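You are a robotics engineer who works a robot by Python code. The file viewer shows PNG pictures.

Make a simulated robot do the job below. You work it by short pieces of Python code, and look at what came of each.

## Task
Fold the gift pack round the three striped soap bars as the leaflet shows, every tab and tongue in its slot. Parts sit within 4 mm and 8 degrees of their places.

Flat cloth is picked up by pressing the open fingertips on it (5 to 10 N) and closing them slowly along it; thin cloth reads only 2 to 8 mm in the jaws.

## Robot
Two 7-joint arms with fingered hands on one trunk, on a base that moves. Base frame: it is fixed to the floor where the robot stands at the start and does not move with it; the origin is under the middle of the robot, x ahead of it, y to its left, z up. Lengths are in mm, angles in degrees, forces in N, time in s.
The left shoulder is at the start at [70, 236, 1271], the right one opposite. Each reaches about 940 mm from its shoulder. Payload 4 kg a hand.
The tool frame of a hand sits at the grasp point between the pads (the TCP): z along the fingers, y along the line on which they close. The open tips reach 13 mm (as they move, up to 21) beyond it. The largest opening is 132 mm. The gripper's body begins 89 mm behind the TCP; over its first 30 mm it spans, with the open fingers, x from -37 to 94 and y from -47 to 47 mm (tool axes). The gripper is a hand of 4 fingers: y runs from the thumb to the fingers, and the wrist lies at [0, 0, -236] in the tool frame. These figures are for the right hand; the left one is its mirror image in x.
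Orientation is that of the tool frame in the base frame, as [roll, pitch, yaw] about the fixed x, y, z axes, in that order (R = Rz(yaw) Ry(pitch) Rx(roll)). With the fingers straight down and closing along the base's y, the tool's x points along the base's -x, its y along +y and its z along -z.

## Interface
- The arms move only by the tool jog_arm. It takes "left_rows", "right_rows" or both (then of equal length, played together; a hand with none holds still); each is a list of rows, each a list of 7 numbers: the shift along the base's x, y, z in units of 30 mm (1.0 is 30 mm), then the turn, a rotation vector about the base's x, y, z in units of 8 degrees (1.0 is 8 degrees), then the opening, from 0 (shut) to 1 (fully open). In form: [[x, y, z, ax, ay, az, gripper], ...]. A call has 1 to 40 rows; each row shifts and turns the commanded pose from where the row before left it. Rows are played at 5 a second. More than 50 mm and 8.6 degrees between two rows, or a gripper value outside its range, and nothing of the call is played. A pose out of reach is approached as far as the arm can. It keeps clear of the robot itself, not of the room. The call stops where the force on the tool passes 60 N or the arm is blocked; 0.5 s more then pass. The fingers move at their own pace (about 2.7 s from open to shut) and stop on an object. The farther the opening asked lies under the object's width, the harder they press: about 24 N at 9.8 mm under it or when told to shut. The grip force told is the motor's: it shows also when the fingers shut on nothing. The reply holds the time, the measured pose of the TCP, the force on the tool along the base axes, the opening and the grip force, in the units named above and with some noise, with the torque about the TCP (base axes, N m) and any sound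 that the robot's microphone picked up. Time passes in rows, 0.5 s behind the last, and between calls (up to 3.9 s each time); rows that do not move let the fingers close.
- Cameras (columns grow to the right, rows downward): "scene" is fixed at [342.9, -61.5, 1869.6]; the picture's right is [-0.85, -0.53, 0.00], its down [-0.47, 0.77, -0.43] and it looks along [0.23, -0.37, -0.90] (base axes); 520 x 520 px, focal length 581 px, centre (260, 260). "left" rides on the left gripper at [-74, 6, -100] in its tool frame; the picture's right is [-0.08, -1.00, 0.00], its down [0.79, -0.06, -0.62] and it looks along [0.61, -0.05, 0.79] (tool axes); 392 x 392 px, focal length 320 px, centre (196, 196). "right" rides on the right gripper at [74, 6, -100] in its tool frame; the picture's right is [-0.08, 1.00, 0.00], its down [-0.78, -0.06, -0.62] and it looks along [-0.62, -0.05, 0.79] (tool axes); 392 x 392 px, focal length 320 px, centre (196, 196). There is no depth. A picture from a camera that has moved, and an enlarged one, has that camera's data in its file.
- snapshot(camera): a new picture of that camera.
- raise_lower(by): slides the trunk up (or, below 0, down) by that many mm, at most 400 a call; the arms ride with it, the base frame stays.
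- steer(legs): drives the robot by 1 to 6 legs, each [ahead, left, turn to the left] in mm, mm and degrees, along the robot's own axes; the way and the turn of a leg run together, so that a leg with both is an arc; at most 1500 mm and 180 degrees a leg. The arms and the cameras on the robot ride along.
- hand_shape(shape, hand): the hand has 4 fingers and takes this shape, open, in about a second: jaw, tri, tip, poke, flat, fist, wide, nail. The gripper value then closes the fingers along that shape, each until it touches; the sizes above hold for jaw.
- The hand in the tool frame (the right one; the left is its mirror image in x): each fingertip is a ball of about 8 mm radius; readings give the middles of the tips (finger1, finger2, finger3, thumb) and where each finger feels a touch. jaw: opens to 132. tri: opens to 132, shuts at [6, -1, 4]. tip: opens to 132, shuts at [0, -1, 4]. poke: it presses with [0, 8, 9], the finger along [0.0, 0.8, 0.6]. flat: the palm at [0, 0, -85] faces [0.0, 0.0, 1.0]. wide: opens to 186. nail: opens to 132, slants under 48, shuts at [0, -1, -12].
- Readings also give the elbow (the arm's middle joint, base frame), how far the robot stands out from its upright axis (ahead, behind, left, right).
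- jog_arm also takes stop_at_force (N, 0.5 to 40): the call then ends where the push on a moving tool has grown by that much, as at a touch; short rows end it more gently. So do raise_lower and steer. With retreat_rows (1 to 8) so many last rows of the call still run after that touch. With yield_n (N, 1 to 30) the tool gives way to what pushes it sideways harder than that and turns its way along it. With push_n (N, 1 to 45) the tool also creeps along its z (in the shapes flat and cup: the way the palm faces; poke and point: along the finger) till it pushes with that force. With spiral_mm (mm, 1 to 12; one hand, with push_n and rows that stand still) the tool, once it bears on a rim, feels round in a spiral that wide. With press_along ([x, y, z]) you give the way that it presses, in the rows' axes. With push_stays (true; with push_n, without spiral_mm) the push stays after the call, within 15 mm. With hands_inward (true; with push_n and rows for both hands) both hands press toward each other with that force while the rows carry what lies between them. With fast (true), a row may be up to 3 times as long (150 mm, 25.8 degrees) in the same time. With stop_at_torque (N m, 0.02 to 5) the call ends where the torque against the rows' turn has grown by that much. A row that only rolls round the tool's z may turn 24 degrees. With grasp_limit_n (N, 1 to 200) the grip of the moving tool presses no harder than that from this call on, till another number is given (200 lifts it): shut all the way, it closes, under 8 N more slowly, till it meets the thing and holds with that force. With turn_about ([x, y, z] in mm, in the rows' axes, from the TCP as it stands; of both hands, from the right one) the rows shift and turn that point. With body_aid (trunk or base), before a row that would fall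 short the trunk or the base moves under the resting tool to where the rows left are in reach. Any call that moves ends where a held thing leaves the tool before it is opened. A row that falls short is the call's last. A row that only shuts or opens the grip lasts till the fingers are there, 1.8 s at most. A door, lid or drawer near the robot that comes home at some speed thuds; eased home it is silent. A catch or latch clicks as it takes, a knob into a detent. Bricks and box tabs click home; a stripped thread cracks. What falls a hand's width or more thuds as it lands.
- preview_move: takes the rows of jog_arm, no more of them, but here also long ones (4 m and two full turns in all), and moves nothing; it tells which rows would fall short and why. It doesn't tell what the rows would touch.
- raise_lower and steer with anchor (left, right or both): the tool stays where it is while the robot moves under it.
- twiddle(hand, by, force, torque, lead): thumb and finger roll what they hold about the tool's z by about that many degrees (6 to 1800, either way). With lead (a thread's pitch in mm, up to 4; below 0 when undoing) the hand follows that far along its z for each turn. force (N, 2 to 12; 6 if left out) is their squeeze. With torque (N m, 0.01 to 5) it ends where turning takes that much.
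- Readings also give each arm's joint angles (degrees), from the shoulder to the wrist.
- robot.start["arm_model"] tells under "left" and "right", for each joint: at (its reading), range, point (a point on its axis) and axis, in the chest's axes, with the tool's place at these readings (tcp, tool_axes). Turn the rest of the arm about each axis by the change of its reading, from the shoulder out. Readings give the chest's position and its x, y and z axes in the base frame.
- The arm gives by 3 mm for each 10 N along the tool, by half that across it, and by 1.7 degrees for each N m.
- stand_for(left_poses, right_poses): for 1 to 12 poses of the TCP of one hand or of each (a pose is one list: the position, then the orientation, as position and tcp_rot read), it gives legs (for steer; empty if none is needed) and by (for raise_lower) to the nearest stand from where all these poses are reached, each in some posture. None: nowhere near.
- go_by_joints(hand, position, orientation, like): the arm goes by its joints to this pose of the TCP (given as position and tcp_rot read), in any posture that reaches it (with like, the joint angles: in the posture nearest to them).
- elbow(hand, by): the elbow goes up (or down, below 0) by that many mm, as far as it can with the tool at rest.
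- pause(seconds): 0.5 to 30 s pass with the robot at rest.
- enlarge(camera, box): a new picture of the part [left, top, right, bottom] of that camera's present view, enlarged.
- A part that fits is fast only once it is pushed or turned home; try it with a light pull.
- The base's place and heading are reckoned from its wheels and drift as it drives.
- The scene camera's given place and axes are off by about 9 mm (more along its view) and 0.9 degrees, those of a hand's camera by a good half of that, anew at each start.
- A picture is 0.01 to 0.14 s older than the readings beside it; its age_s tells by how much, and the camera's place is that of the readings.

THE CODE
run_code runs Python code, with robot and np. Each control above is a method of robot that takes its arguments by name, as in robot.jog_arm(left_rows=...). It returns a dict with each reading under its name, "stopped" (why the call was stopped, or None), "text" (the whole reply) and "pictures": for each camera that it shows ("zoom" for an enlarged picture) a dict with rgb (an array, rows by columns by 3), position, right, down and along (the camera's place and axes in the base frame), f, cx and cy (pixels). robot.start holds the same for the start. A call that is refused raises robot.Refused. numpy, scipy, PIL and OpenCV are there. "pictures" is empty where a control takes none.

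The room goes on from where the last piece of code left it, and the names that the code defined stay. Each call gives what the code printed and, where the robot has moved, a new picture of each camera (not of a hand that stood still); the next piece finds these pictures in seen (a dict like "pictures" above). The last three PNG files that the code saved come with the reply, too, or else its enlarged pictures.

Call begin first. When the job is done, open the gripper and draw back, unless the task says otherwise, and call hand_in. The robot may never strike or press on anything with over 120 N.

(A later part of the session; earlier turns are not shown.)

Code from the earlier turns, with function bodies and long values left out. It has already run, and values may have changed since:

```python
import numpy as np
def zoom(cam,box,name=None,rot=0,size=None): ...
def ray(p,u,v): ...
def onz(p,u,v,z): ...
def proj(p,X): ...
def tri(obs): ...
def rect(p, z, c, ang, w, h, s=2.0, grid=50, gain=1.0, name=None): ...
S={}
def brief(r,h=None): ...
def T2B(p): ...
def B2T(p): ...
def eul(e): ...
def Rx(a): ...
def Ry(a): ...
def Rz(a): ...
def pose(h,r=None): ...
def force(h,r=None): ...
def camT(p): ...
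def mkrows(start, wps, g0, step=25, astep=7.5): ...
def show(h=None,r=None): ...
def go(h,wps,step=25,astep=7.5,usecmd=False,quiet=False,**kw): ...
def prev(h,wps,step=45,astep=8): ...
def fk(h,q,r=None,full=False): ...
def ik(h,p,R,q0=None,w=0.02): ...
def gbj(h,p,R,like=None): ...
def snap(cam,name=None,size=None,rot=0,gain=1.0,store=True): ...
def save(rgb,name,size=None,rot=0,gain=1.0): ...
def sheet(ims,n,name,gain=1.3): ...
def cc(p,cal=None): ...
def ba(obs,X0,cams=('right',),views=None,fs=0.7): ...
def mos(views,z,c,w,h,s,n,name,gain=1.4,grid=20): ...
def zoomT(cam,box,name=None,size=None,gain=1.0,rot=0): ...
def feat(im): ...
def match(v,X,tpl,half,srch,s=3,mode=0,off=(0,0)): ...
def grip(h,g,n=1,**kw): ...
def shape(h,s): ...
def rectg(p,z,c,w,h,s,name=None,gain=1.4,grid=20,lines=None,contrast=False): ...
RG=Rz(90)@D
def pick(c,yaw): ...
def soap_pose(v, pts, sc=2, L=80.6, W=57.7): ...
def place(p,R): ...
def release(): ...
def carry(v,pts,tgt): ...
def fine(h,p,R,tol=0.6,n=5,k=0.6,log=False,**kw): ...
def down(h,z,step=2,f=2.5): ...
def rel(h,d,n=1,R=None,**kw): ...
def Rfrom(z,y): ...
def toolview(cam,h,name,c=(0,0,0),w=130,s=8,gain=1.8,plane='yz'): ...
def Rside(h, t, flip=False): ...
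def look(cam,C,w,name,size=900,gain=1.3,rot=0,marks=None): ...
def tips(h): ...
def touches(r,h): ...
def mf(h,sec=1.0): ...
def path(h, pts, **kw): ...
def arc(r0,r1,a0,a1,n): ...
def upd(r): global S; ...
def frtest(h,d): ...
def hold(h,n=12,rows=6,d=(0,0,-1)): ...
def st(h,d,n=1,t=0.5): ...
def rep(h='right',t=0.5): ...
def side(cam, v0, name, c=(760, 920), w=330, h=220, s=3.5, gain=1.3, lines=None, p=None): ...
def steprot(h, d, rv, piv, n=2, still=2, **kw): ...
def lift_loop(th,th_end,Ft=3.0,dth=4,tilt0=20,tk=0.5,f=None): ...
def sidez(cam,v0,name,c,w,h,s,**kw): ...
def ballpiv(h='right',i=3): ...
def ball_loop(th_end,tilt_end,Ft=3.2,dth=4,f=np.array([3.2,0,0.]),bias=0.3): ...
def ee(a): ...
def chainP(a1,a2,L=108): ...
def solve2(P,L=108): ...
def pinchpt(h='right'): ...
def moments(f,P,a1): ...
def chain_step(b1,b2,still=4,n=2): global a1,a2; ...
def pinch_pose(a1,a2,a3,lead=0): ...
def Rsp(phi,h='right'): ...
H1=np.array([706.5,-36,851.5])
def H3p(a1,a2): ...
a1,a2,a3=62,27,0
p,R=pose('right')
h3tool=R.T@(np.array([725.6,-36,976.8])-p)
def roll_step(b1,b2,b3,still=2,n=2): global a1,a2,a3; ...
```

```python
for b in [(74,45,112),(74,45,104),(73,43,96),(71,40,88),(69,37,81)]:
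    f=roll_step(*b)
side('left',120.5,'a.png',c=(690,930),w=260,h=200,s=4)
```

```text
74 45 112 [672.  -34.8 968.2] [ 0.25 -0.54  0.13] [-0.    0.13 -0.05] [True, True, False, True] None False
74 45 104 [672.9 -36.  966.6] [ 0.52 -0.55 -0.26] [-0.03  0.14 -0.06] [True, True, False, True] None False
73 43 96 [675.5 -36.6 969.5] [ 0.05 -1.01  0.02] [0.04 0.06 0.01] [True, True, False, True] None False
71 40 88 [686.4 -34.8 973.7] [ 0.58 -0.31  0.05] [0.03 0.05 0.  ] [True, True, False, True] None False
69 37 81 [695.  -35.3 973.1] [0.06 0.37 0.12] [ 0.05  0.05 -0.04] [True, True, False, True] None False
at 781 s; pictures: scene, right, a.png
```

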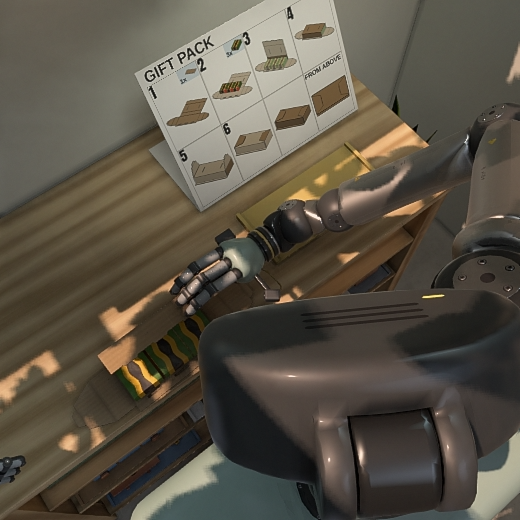

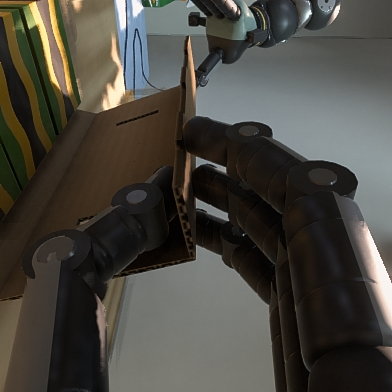

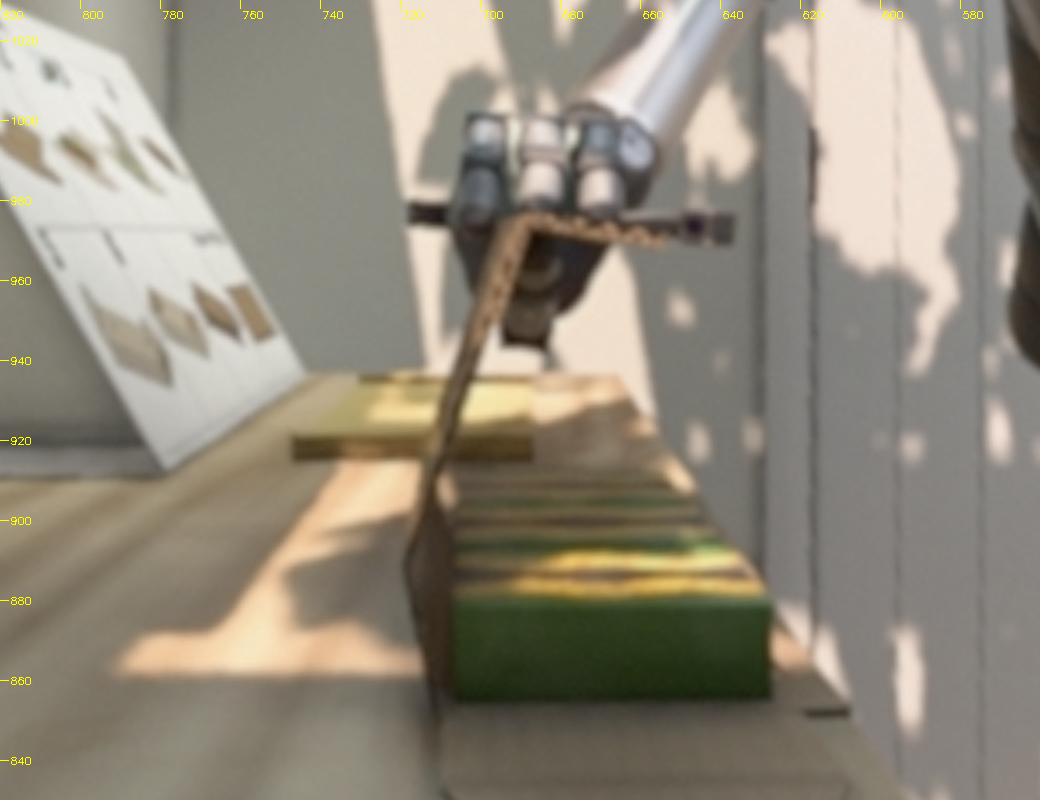

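```python
roll_step(67,35,75)
for g in (0.08,0.2): grip('right',g,2,grasp_limit_n=200)
print(touches(S,'right'),force('right').round(1))
rel('right',[0,-25,0],5);rel('right',[0,-50,0],4)
side('left',120.5,'a.png',c=(690,930),w=260,h=200,s=4)
grip('right',1.0,1)
go('right',[([680,-140,1040],Rsp(187)),([640,-130,1040],Rx(50)@RG)],quiet=True);show('right')
go('right',[([630,-60,1020],RG)],quiet=True)
v=snap('right',store=False);rectg(v,878,(670,27),260,150,5,'b.png');rectg(v,853,(670,27),260,150,5,'c.png');
```

```text
67 35 75 [701.4 -34.4 974.7] [-0.23  1.28 -0.41] [ 0.03  0.05 -0.04] [True, True, False, True] None False
None [ 0.7 -0.1  0.5]
t=793.3 stopped=None
 right: p=[ 638.8 -129.6 1039.9] z=[ 0.     0.762 -0.648] y=[-1.    -0.003 -0.005] F=[0.9 0.1 0.1] gap=131.9 gf=0.1 q=[  96   79 -110  135  -38   19  -31]
   ["right joints allow a turn about the tool's z of: [200.0, -140.0]"]
at 796 s; pictures: scene, right, a.png, b.png, c.png
```

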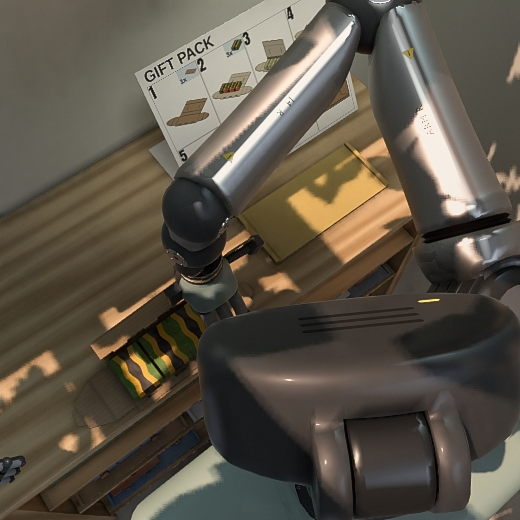

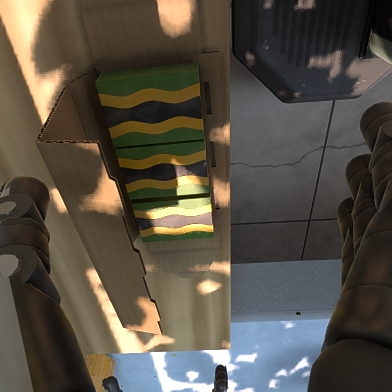

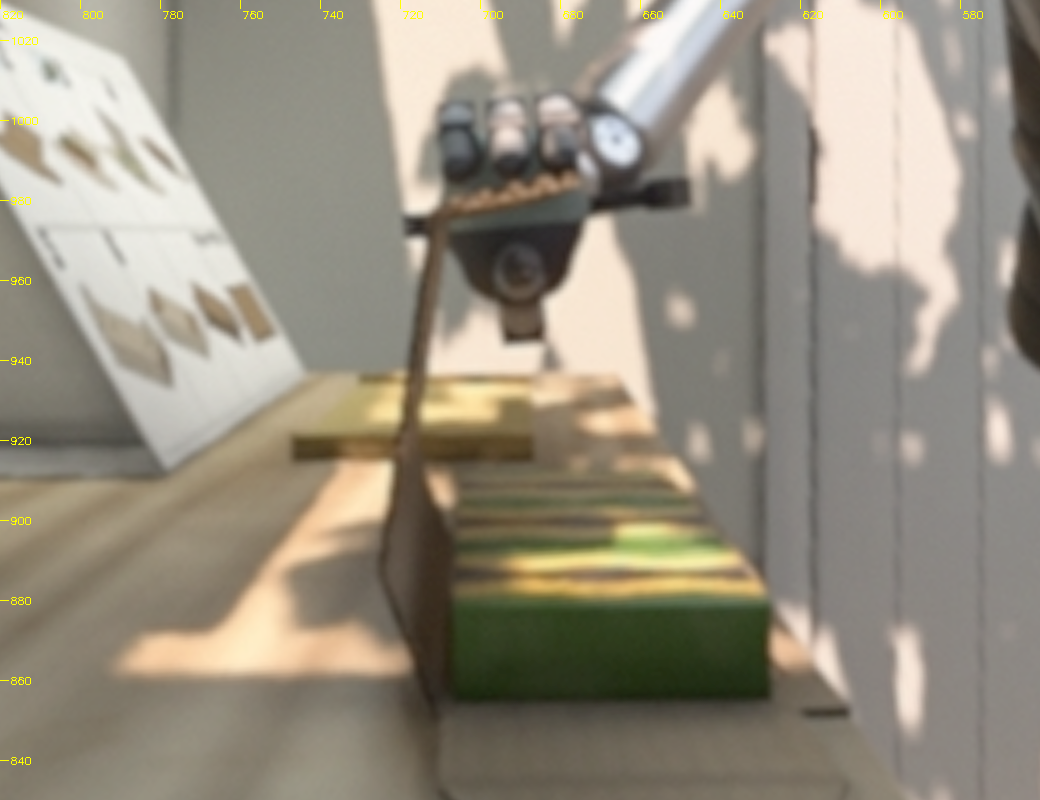

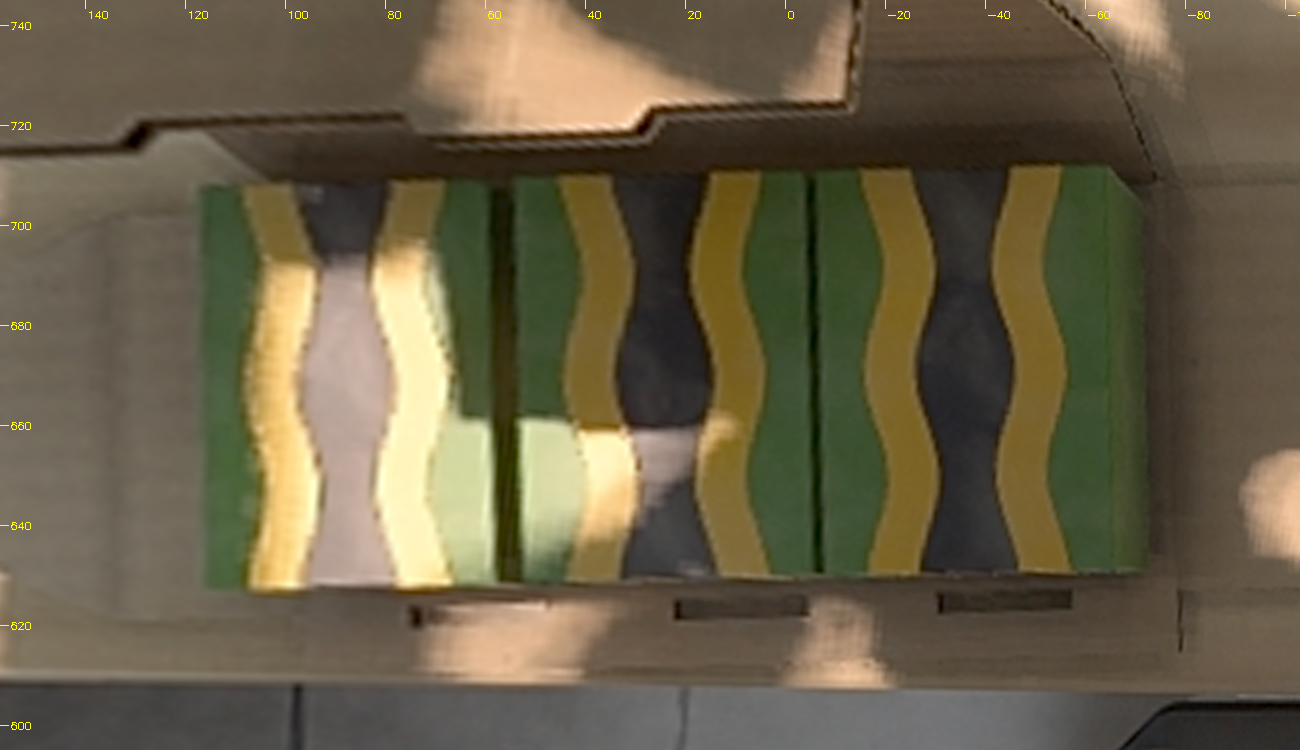

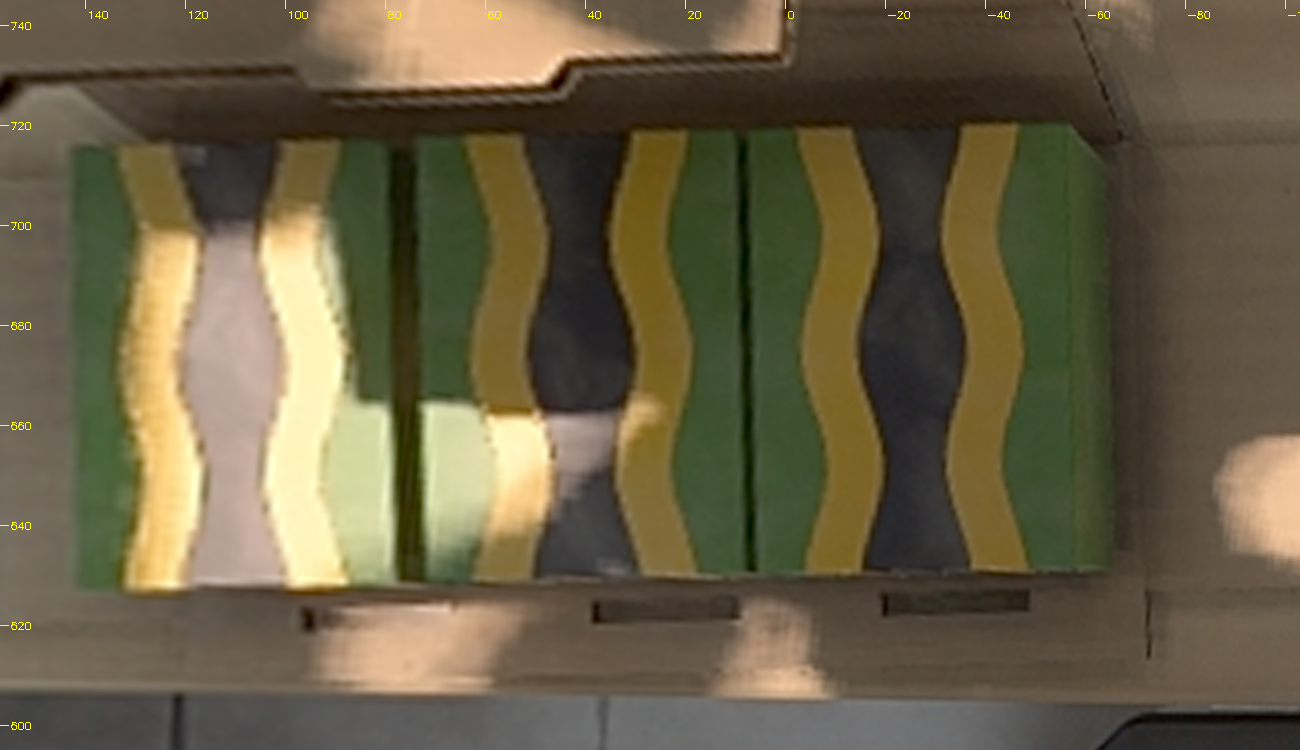

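```python
YAW=1.3
H1=np.array([715.0,25.0,851.5])
def nout(phi): return np.array([np.sin(np.radians(phi)),0,-np.cos(np.radians(phi))])
def ballpos(a1,a2,l,off=10.0): return H1+38*ee(a1)+l*ee(a1+a2)+off*nout(a1+a2)
def Rt_(t): return Rz(YAW)@Ry(t)@RG
r=grip('right',0.85,2);th=np.array(S['right_fingertips'][3]);print(th)
B=ballpos(68,31.5,72,off=20);R=Rt_(5);print(B)
go('right',[(B-R@th+[0,0,75],R)],quiet=True)
fine('right',B-R@th+[0,0,50],R,tol=1.5,n=2)
r=down('right',(B-R@th)[2],4,2);print(r['stopped'],tips('right').round(1))
side('left',120.5,'a.png',c=(690,930),w=260,h=200,s=4)
```

```text
[ -0.1 -65.9   4.2]
[737.07733496  25.         961.0465019 ]
None [[612.3   0.  972.5]
 [611.3  23.6 972.6]
 [611.2  46.  971.8]
 [740.8  26.3 961.7]]
at 803 s; pictures: scene, right, a.png
```

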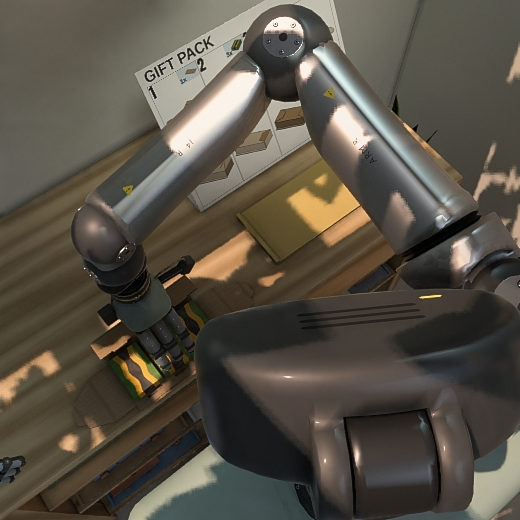

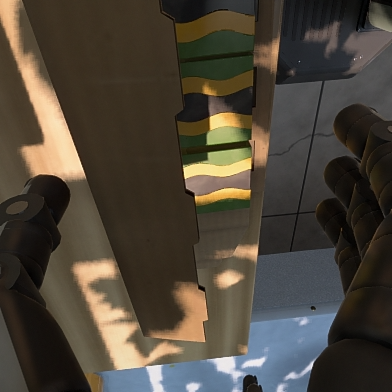

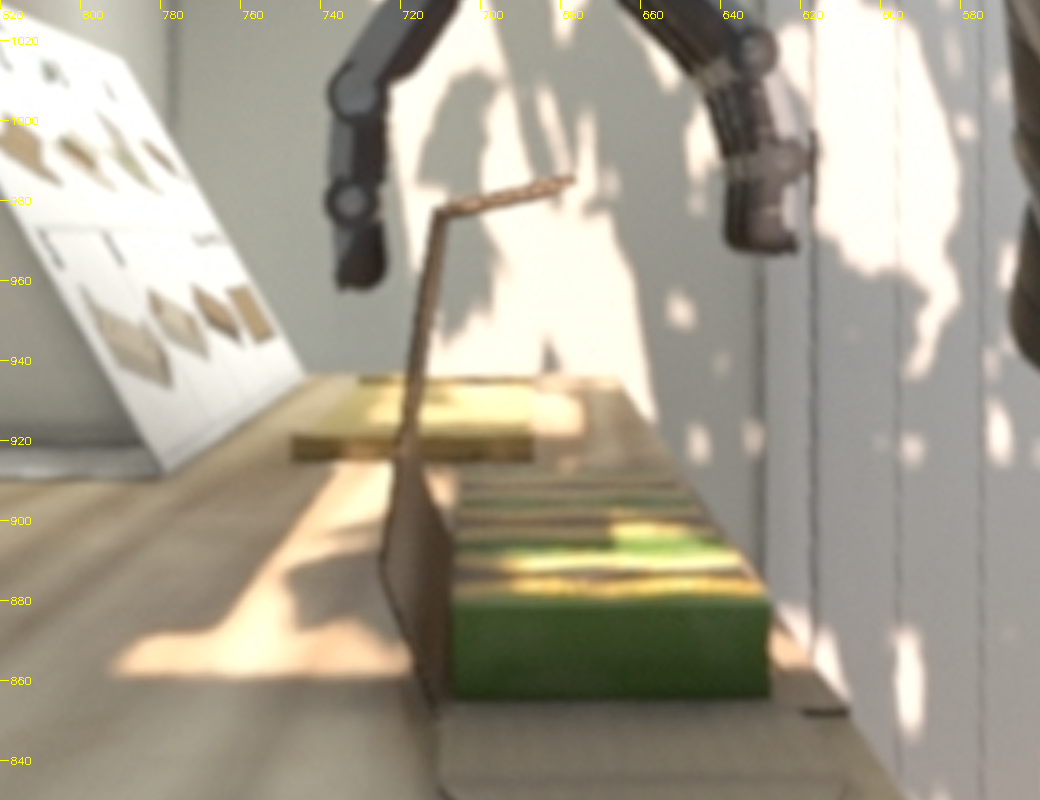

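```python
BC=None
def ball_to(B,tilt,still=2,n=3,lab=''):
    global BC
    cur=tips('right')[3] if BC is None else BC
    tl=np.degrees(np.arcsin(-pose('right')[1][0,2]))
    r,f=steprot('right',B-cur,[0,tilt-tl,0],ballpiv(),n=n,still=still);BC=np.array(B)
    tc=touches(r,'right');print(lab,tips('right')[3].round(1),'want',B.round(1),f.round(2),tc,r['stopped'] or '', 'reach' in r['text']);return f
for (a1,a2,l,t) in [(68,31.5,72,5),(73,36,71,4),(77,42,69.5,2),(79,50,68,0),(80,59,66.5,-3),(81,68,65,-6)]:
    f=ball_to(ballpos(a1,a2,l),t,lab=(a1,a2))
    if np.linalg.norm(f)>5: break
side('left',120.5,'a.png',c=(690,930),w=260,h=200,s=4)
```

```text
(68, 31.5) [727.6  25.6 959.9] want [727.2  25.  959.4] [ 0.02  0.49 -0.02] None  False
(73, 36) [712.8  24.4 959.3] want [712.4  25.  958.2] [0.41 0.01 0.07] [None, None, None, [704.3, 24.1, 956.8]]  False
(77, 42) [698.7  24.3 954.6] want [698.6  25.  954.2] [ 0.7  -0.25  0.6 ] [None, None, None, [691.0, 23.4, 951.6]]  False
(79, 50) [686.9  24.1 949.4] want [687.2  25.  947.9] [0.51 0.11 0.75] [None, None, None, [679.4, 23.6, 944.3]]  False
(80, 59) [678.5  24.8 941.4] want [678.   25.  940.1] [0.37 0.15 0.78] [None, None, None, [673.4, 24.4, 935.9]]  False
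(81, 68) [668.1  25.2 935.7] want [670.4  25.  931.1] [ 0.87 -0.37  1.14] [None, None, None, [663.1, 24.9, 929.0]]  False
at 811 s; pictures: scene, right, a.png
```

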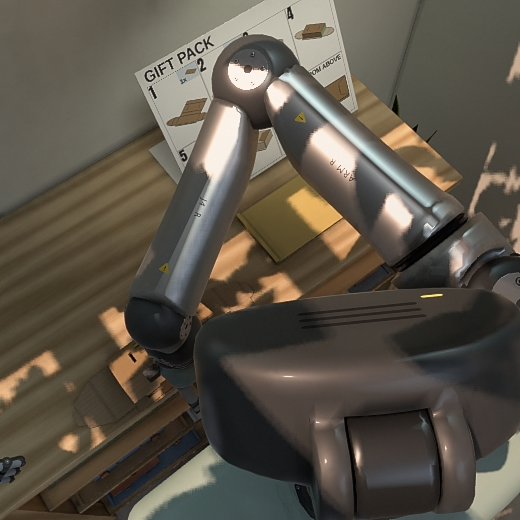

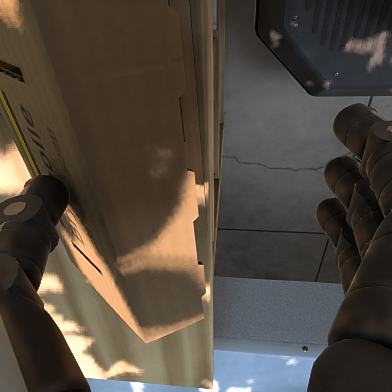

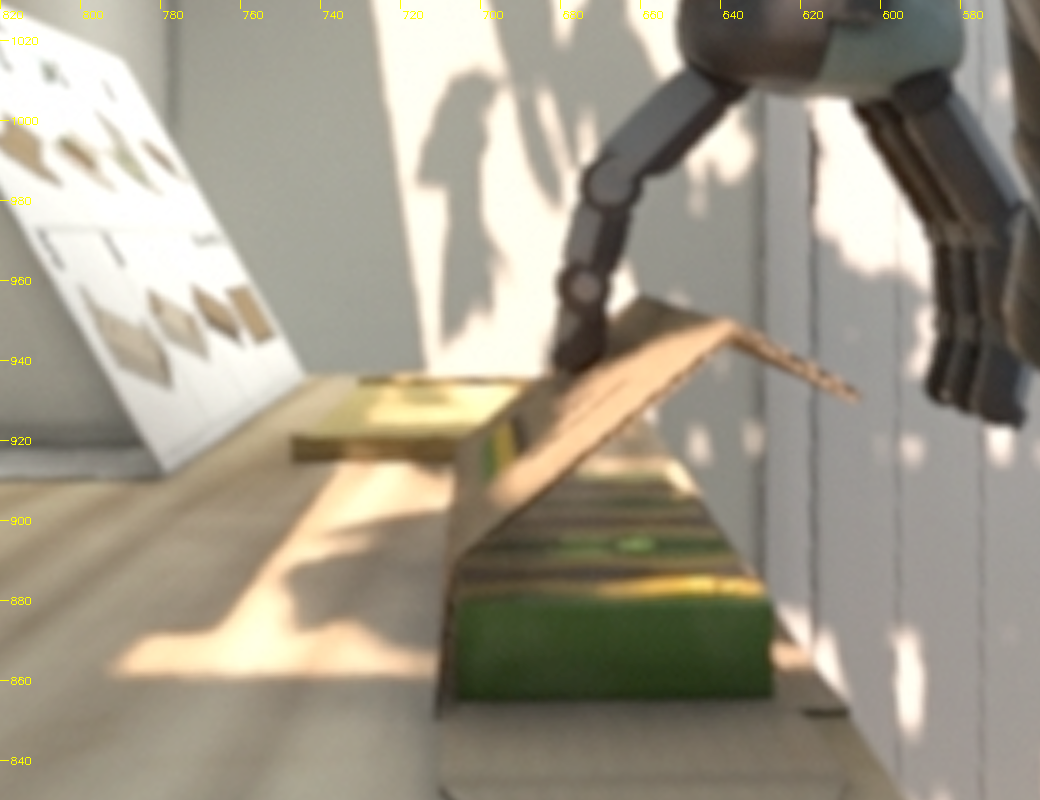

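```python
for (a1,a2,l,t) in [(91,54,60,-6),(87,64,59.5,-7),(85,74,58.5,-8)]:
    BC=None
    f=ball_to(ballpos(a1,a2,l),t,lab=(a1,a2))
    if np.linalg.norm(f)>5: break
side('left',120.5,'a.png',c=(670,900),w=180,h=130,s=6)
```

```text
(91, 54) [673.5  25.9 929.1] want [670.9  25.  932.1] [-0.02 -0.12  1.71] [None, None, None, [668.5, 25.9, 924.4]]  False
(87, 64) [669.2  23.9 926.5] want [669.8  25.  927. ] [0.7  0.36 1.95] [None, None, None, [665.7, 23.2, 920.8]]  False
(85, 74) [664.2  25.1 920.7] want [667.3  25.  919.7] [-0.14 -0.83  2.68] [None, None, None, [660.4, 25.0, 912.8]]  False
at 814 s; pictures: scene, right, a.png
```

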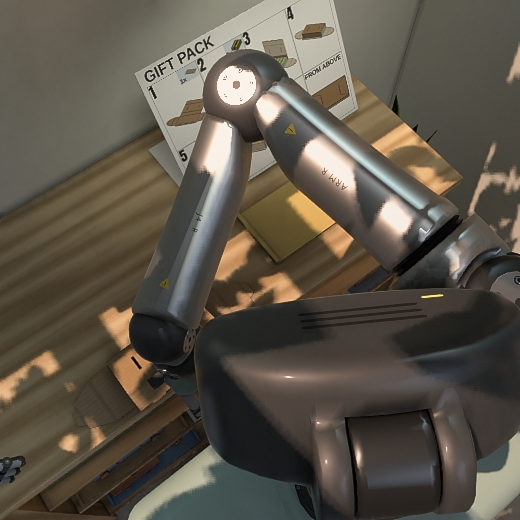

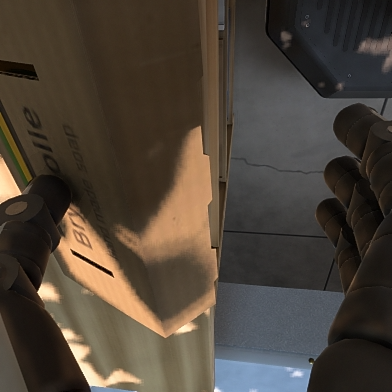

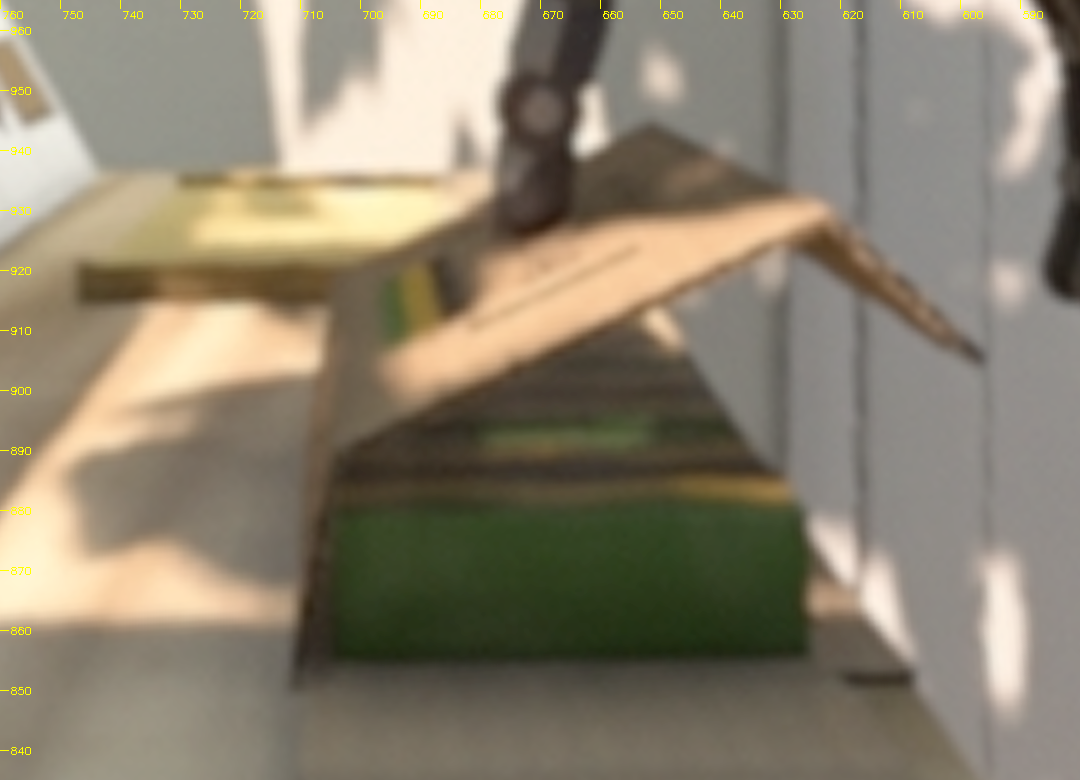

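```python
rel('right',[14,0,14],4);rel('right',[22,0,22],5);rel('right',[10,0,25],3)
print(touches(S,'right'))
side('left',120.5,'a.png',c=(680,915),w=200,h=160,s=5)
grip('right',1.0,1)
go('right',[([610,-60,1020],RG)],quiet=True)
v=snap('right',store=False);rectg(v,878,(660,27),260,130,5,'b.png');rectg(v,853,(660,27),260,130,5,'c.png');
```

```text
None
at 820 s; pictures: scene, right, a.png, b.png, c.png
```

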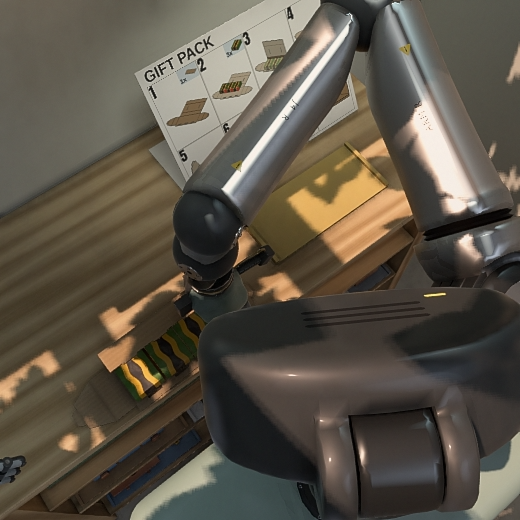

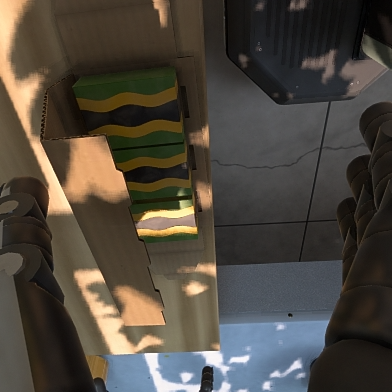

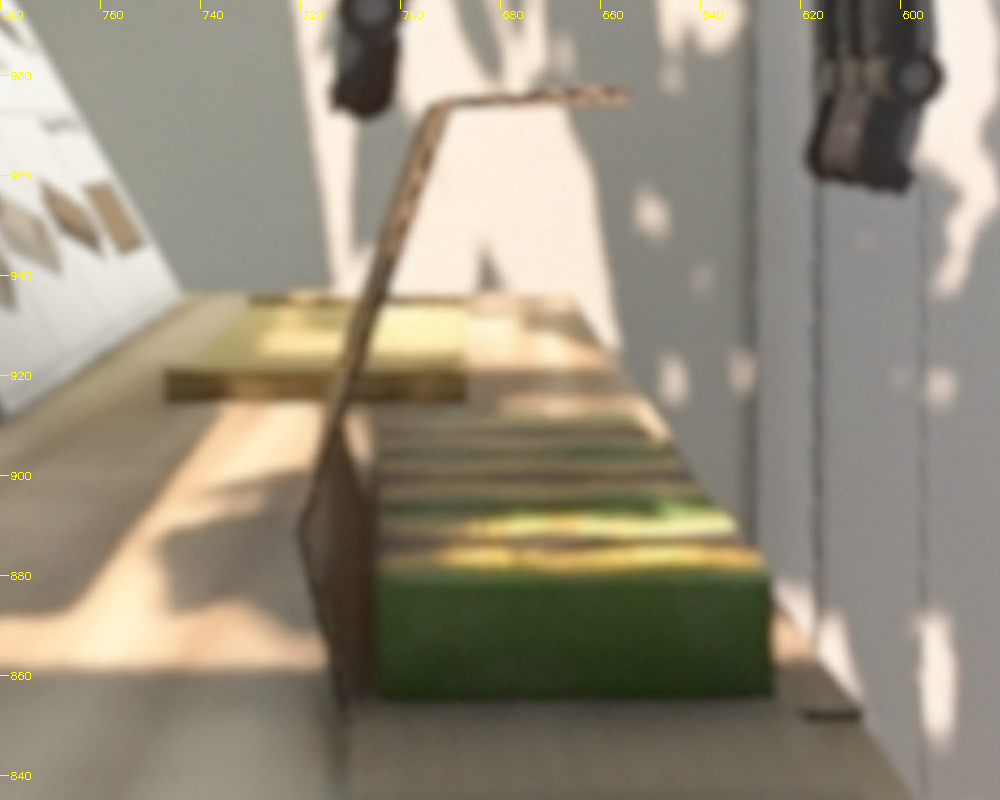

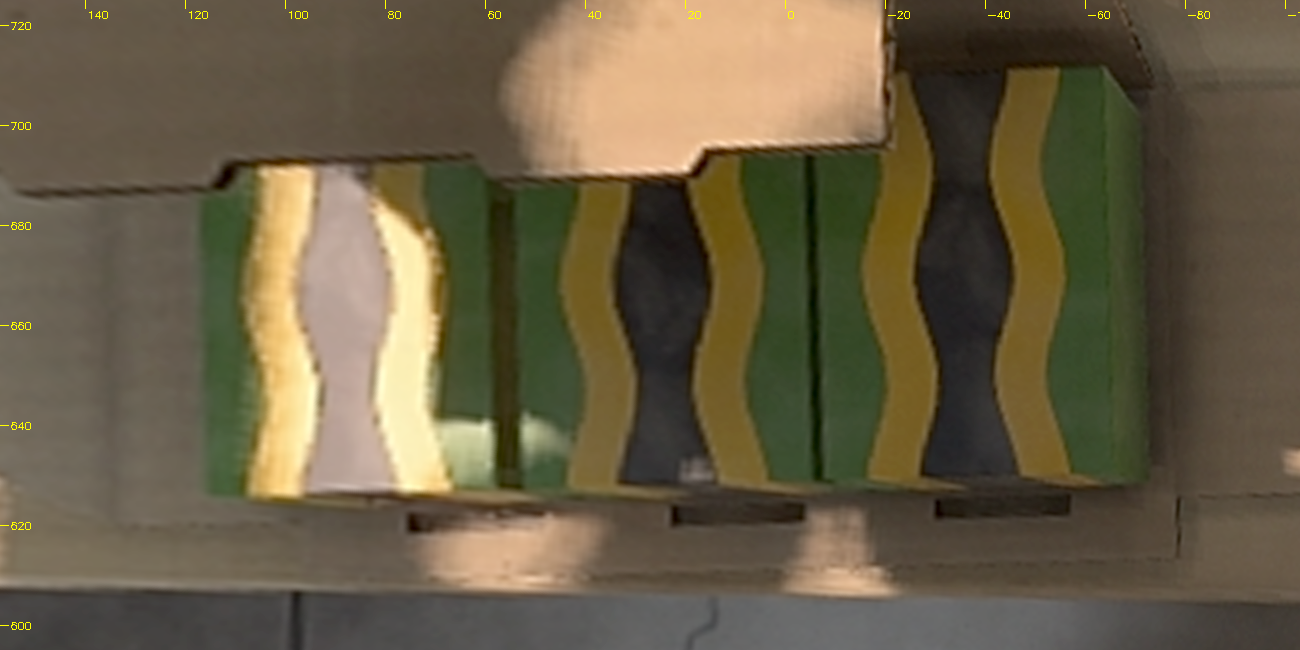

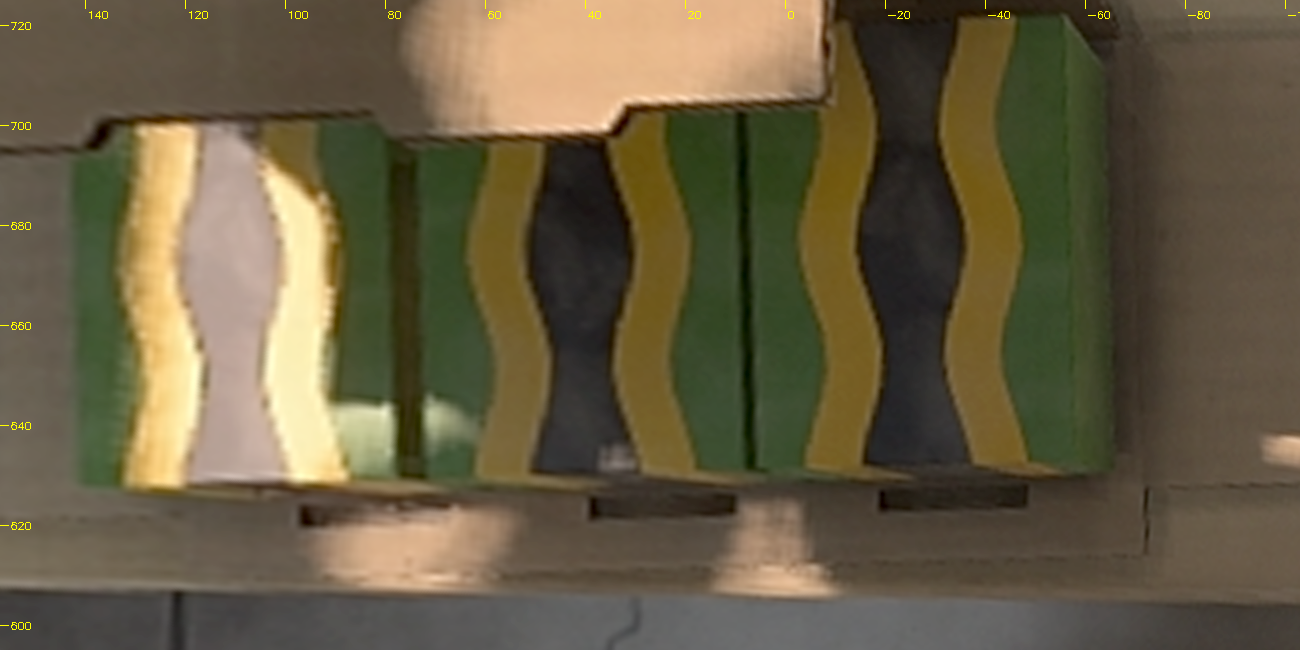

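```python
go('left',[([760,320,1000],Rside('left',45))],quiet=True)
go('right',[([690,-100,1060],RG)],quiet=True)
r=upd(robot.steer(legs=[[-60,0,0]]));print(r['robot x, y, heading'],r['chest position'])
go('left',[([660,300,925],Rside('left',47))])
go('right',[([620,-60,1020],RG)])
v=snap('right',store=False);rectg(v,853,(660,27),260,130,5,'c.png')
side('left',118.5,'a.png',c=(680,915),w=200,h=160,s=5)
z=zoomT('scene',[60,280,260,440]);rectg(z,853,(670,27),420,160,3.3,'b.png');
```

```text
[203.7, -70.1, -20.4] [203.1, -71.0, 1310.5]
t=825.4 stopped=None
 left: p=[662.6 299.  925.5] z=[-0.002 -0.728 -0.686] y=[-1.     0.001  0.002] F=[-0.3 -0.6 -0.2] gap=132.0 gf=0.1 q=[  88   76 -116  100  -42   37  -60]
   ["left joints allow a turn about the tool's z of: [110.0, -230.0]"]
t=826.6 stopped=None
 right: p=[ 619.9  -57.7 1021.8] z=[ 0.     0.002 -1.   ] y=[-1.     0.002  0.   ] F=[-0.4 -0.9 -0.4] gap=131.7 gf=0.1 q=[ 112   21 -109  122  -70   11   10]
   ["right joints allow a turn about the tool's z of: [160.0, -190.0]"]
at 827 s; pictures: scene, right, left, c.png, a.png, b.png
```

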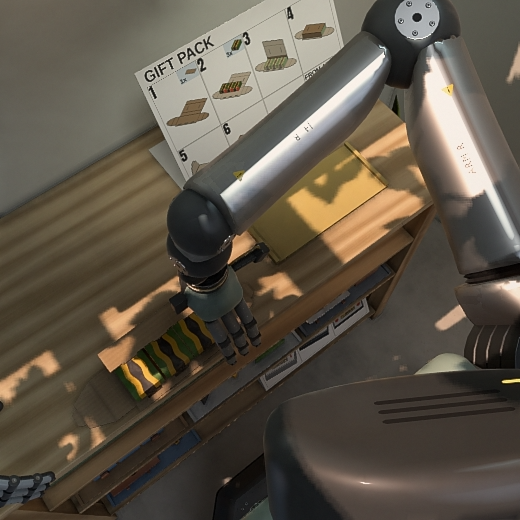

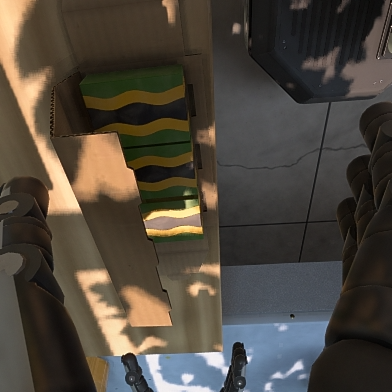

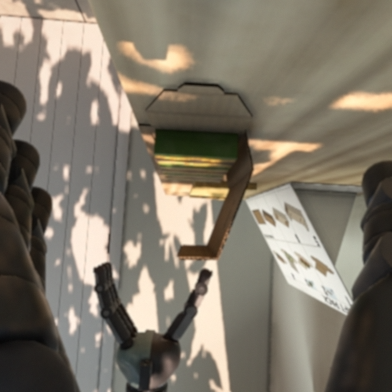

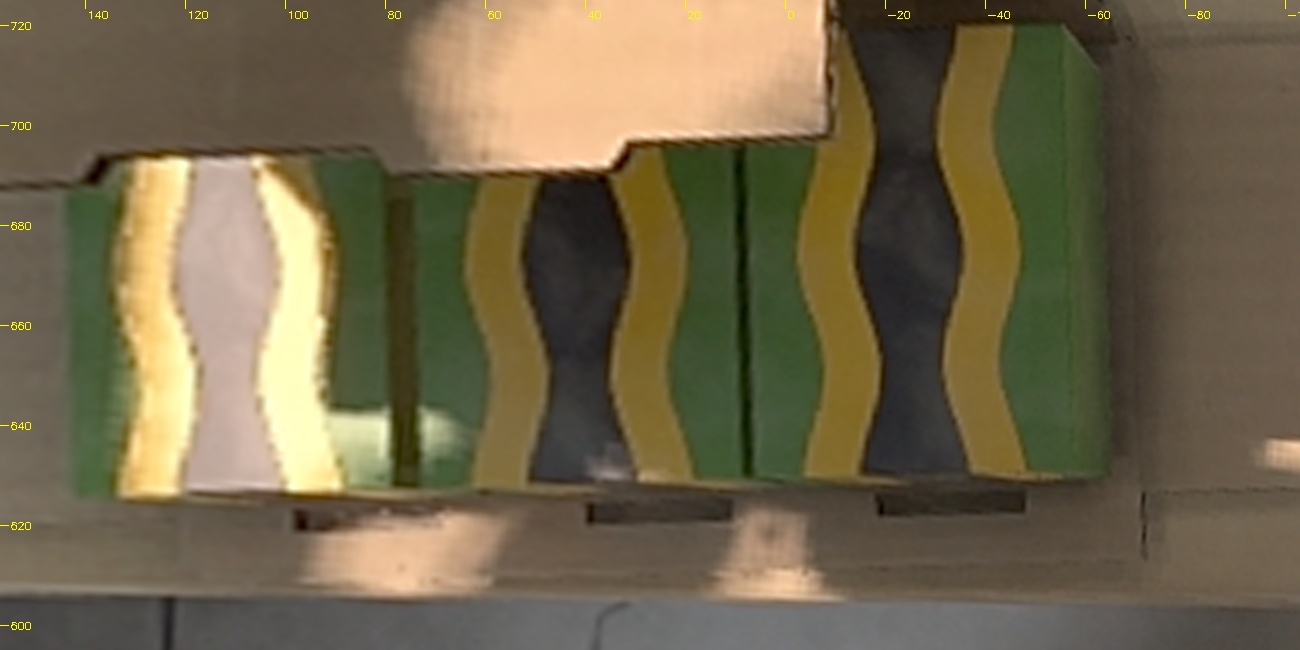

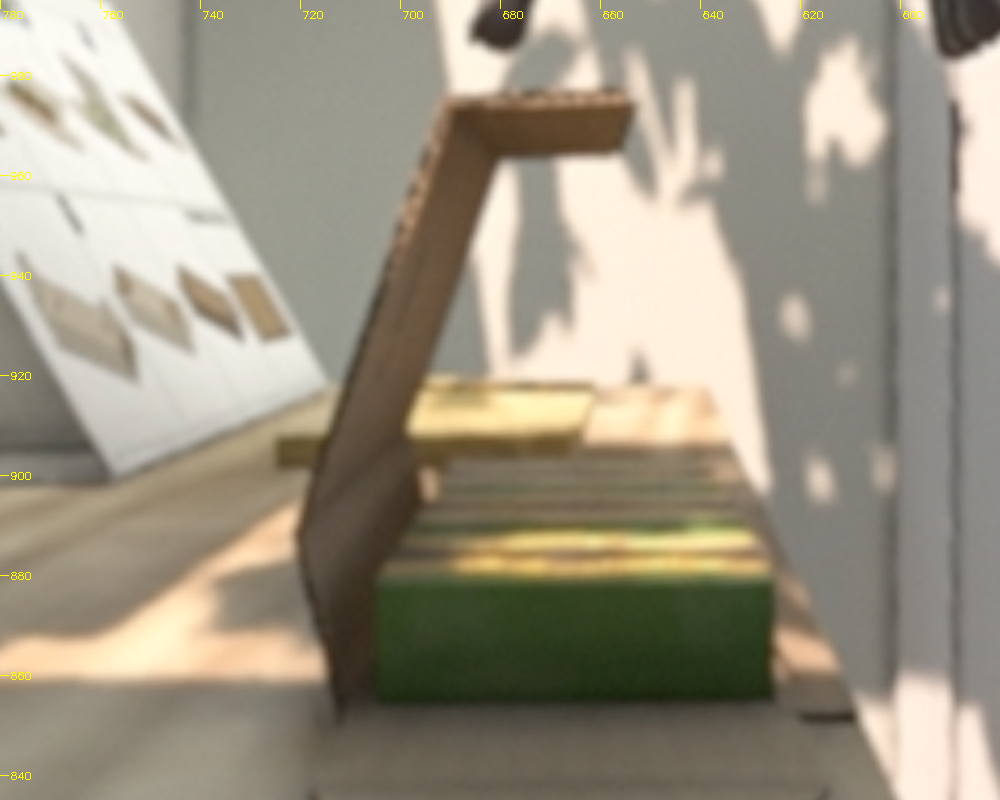

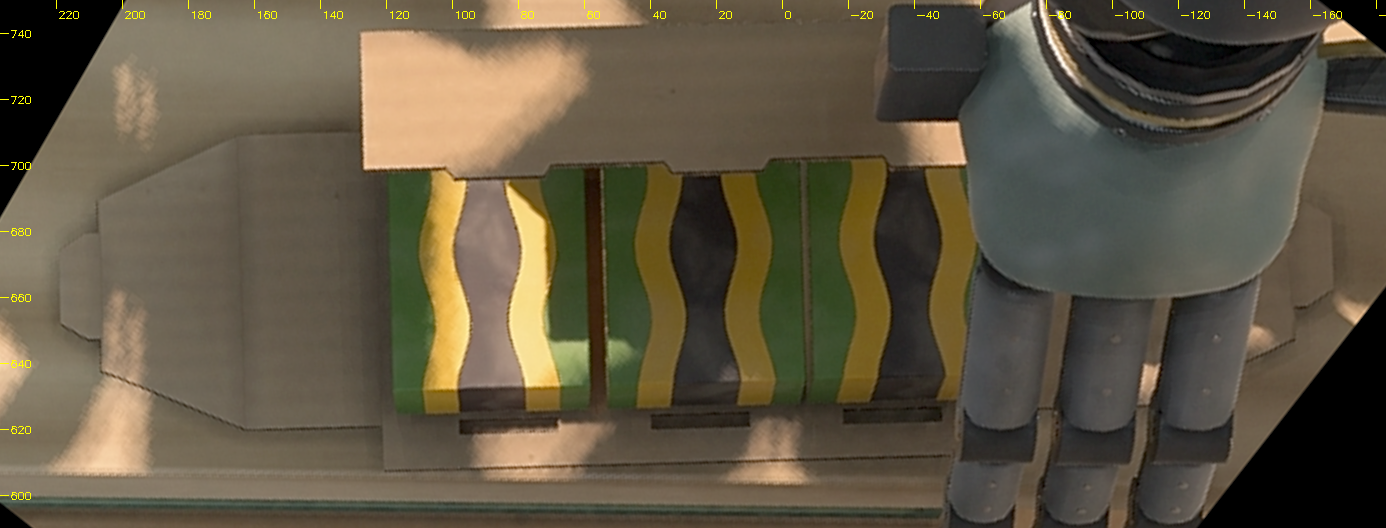

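```python
YAW=1.5;H1=np.array([714.0,25.0,851.5])
r=grip('right',0.29,2);upd(robot.pause(seconds=1.5));ft=np.array(S['right_fingertips']);print(ft)
fing=ft[:3].mean(0);thb=ft[3]
def vpose(a1,a2,a3,f=20,extra=0,tmax=15):
    H3=H1+38*ee(a1)+92*ee(a1+a2);pw=a1+a2+a3
    F=H3+f*ee(pw)+(9+extra)*nout(pw)
    ts=np.arange(-60,60,0.25);best=None
    for t in ts:
        T=F+Ry(t)@RG@(thb-fing)
        if (T-H3)@nout(a1+a2)>=10+extra: best=t
    t=min(tmax,best);return F,t
PATH=[(76,32,69),(80,38,74),(83,46,76),(85,55,76),(86,65,76),(87,75,76),(88,83,76),(88,89,76)]
wps=[]
for a in PATH:
    F,t=vpose(*a);R=Rt_(t);wps.append((F-R@fing,R));print(a,F.round(1),t,(F+R@(thb-fing)).round(1))
F,t=vpose(*PATH[0],extra=25);R=Rt_(t)
prev('right',[(F-R@fing+[0,0,15],R)]+wps)
```

```text
[[ 23.4  26.8   5. ]
 [  0.2  27.1   5. ]
 [-22.3  26.    5.1]
 [ -0.3 -29.9   3.8]]
(76, 32, 69) [675.3  25.  985.9] 15 [730.2  27.2 972.5]
(80, 38, 74) [656.   25.  974.8] 15 [710.9  27.2 961.4]
(83, 46, 76) [638.8  25.  960.4] 15 [693.7  27.2 947. ]
(85, 55, 76) [625.4  25.  944. ] 12.25 [680.8  27.2 933.2]
(86, 65, 76) [616.   25.  925.5] 1.25 [672.5  27.2 925.5]
(87, 75, 76) [610.3  25.  905.7] -9.75 [665.7  27.2 916.5]
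(88, 83, 76) [608.4  25.  889. ] -18.75 [661.5  27.1 908.3]
(88, 89, 76) [609.   25.  877.8] -24.75 [659.8  27.1 902.6]
every row is in reach
right fingertips at the last pose, as now bent (base frame): [[573.0, -208.0, 876.0], [580.0, -186.0, 876.0], [587.0, -164.0, 876.0], [628.0, -202.0, 901.0]]
at 831 s; pictures: scene, right
```

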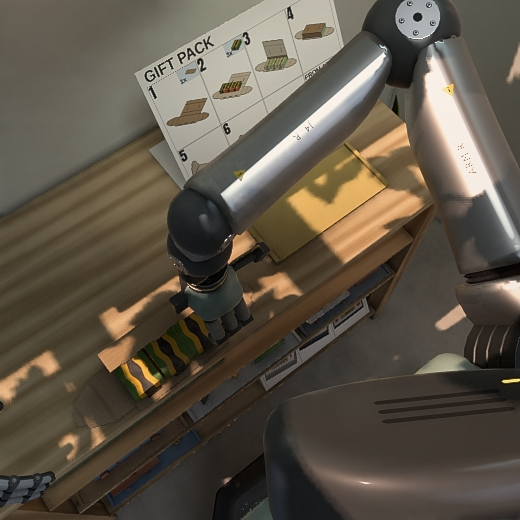

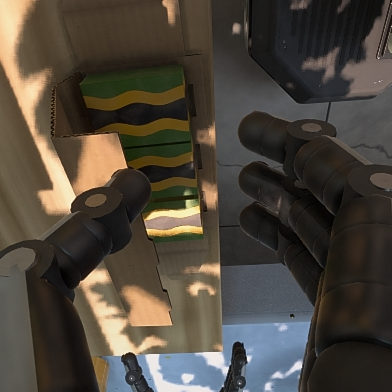

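```python
def vgo(F,t,lab='',step=4,still=3):
    R=Rt_(t)
    r=go('right',[(F-R@fing,R)]+[(None,None,None,still)],step=step,astep=3,quiet=True)
    f=B2T(r.get('right_mean force',r['right_force']));tc=touches(r,'right')
    print(lab,tips('right')[[1,3]].round(1).tolist(),'want',F.round(1),f.round(2),tc,r['stopped'] or '','reach' in r['text'],r.get('sound',''));return f
F,t=vpose(*PATH[0],extra=30);R=Rt_(t)
go('right',[([690,0,1040],RG),(F-R@fing,R)],quiet=True)
F,t=vpose(*PATH[0],extra=8);vgo(F,t,step=8)
for a in PATH[:4]:
    f=vgo(*vpose(*a),lab=a)
    if np.linalg.norm(f)>5: break
side('left',118.5,'a.png',c=(665,905),w=180,h=140,s=6)
```

```text
[[674.9, 23.2, 993.9], [730.3, 25.3, 980.3]] want [675.7  25.  993.9] [ 0.03 -0.06 -0.28] None  False 
(76, 32, 69) [[676.5, 25.5, 986.1], [731.8, 27.5, 972.5]] want [675.3  25.  985.9] [ 0.11 -0.02  0.27] [[675.6, 2.8, 976.1], None, None, None]  False 
(80, 38, 74) [[656.6, 25.0, 976.3], [711.9, 26.5, 962.5]] want [656.   25.  974.8] [ 0.07 -0.08  0.2 ] [[654.0, 4.4, 966.3], None, None, None]  False 
(83, 46, 76) [[637.2, 24.6, 960.0], [692.6, 26.6, 946.8]] want [638.8  25.  960.4] [-0.46 -0.24  1.26] [[638.1, 2.9, 951.6], [639.0, 26.4, 952.7], None, None]  False 
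(85, 55, 76) [[623.7, 23.7, 944.3], [679.6, 25.8, 933.3]] want [625.4  25.  944. ] [-1.14 -0.64  1.55] [[628.5, 1.1, 938.2], [628.1, 23.6, 938.9], None, None]  False
at 841 s; pictures: scene, right, a.png
```

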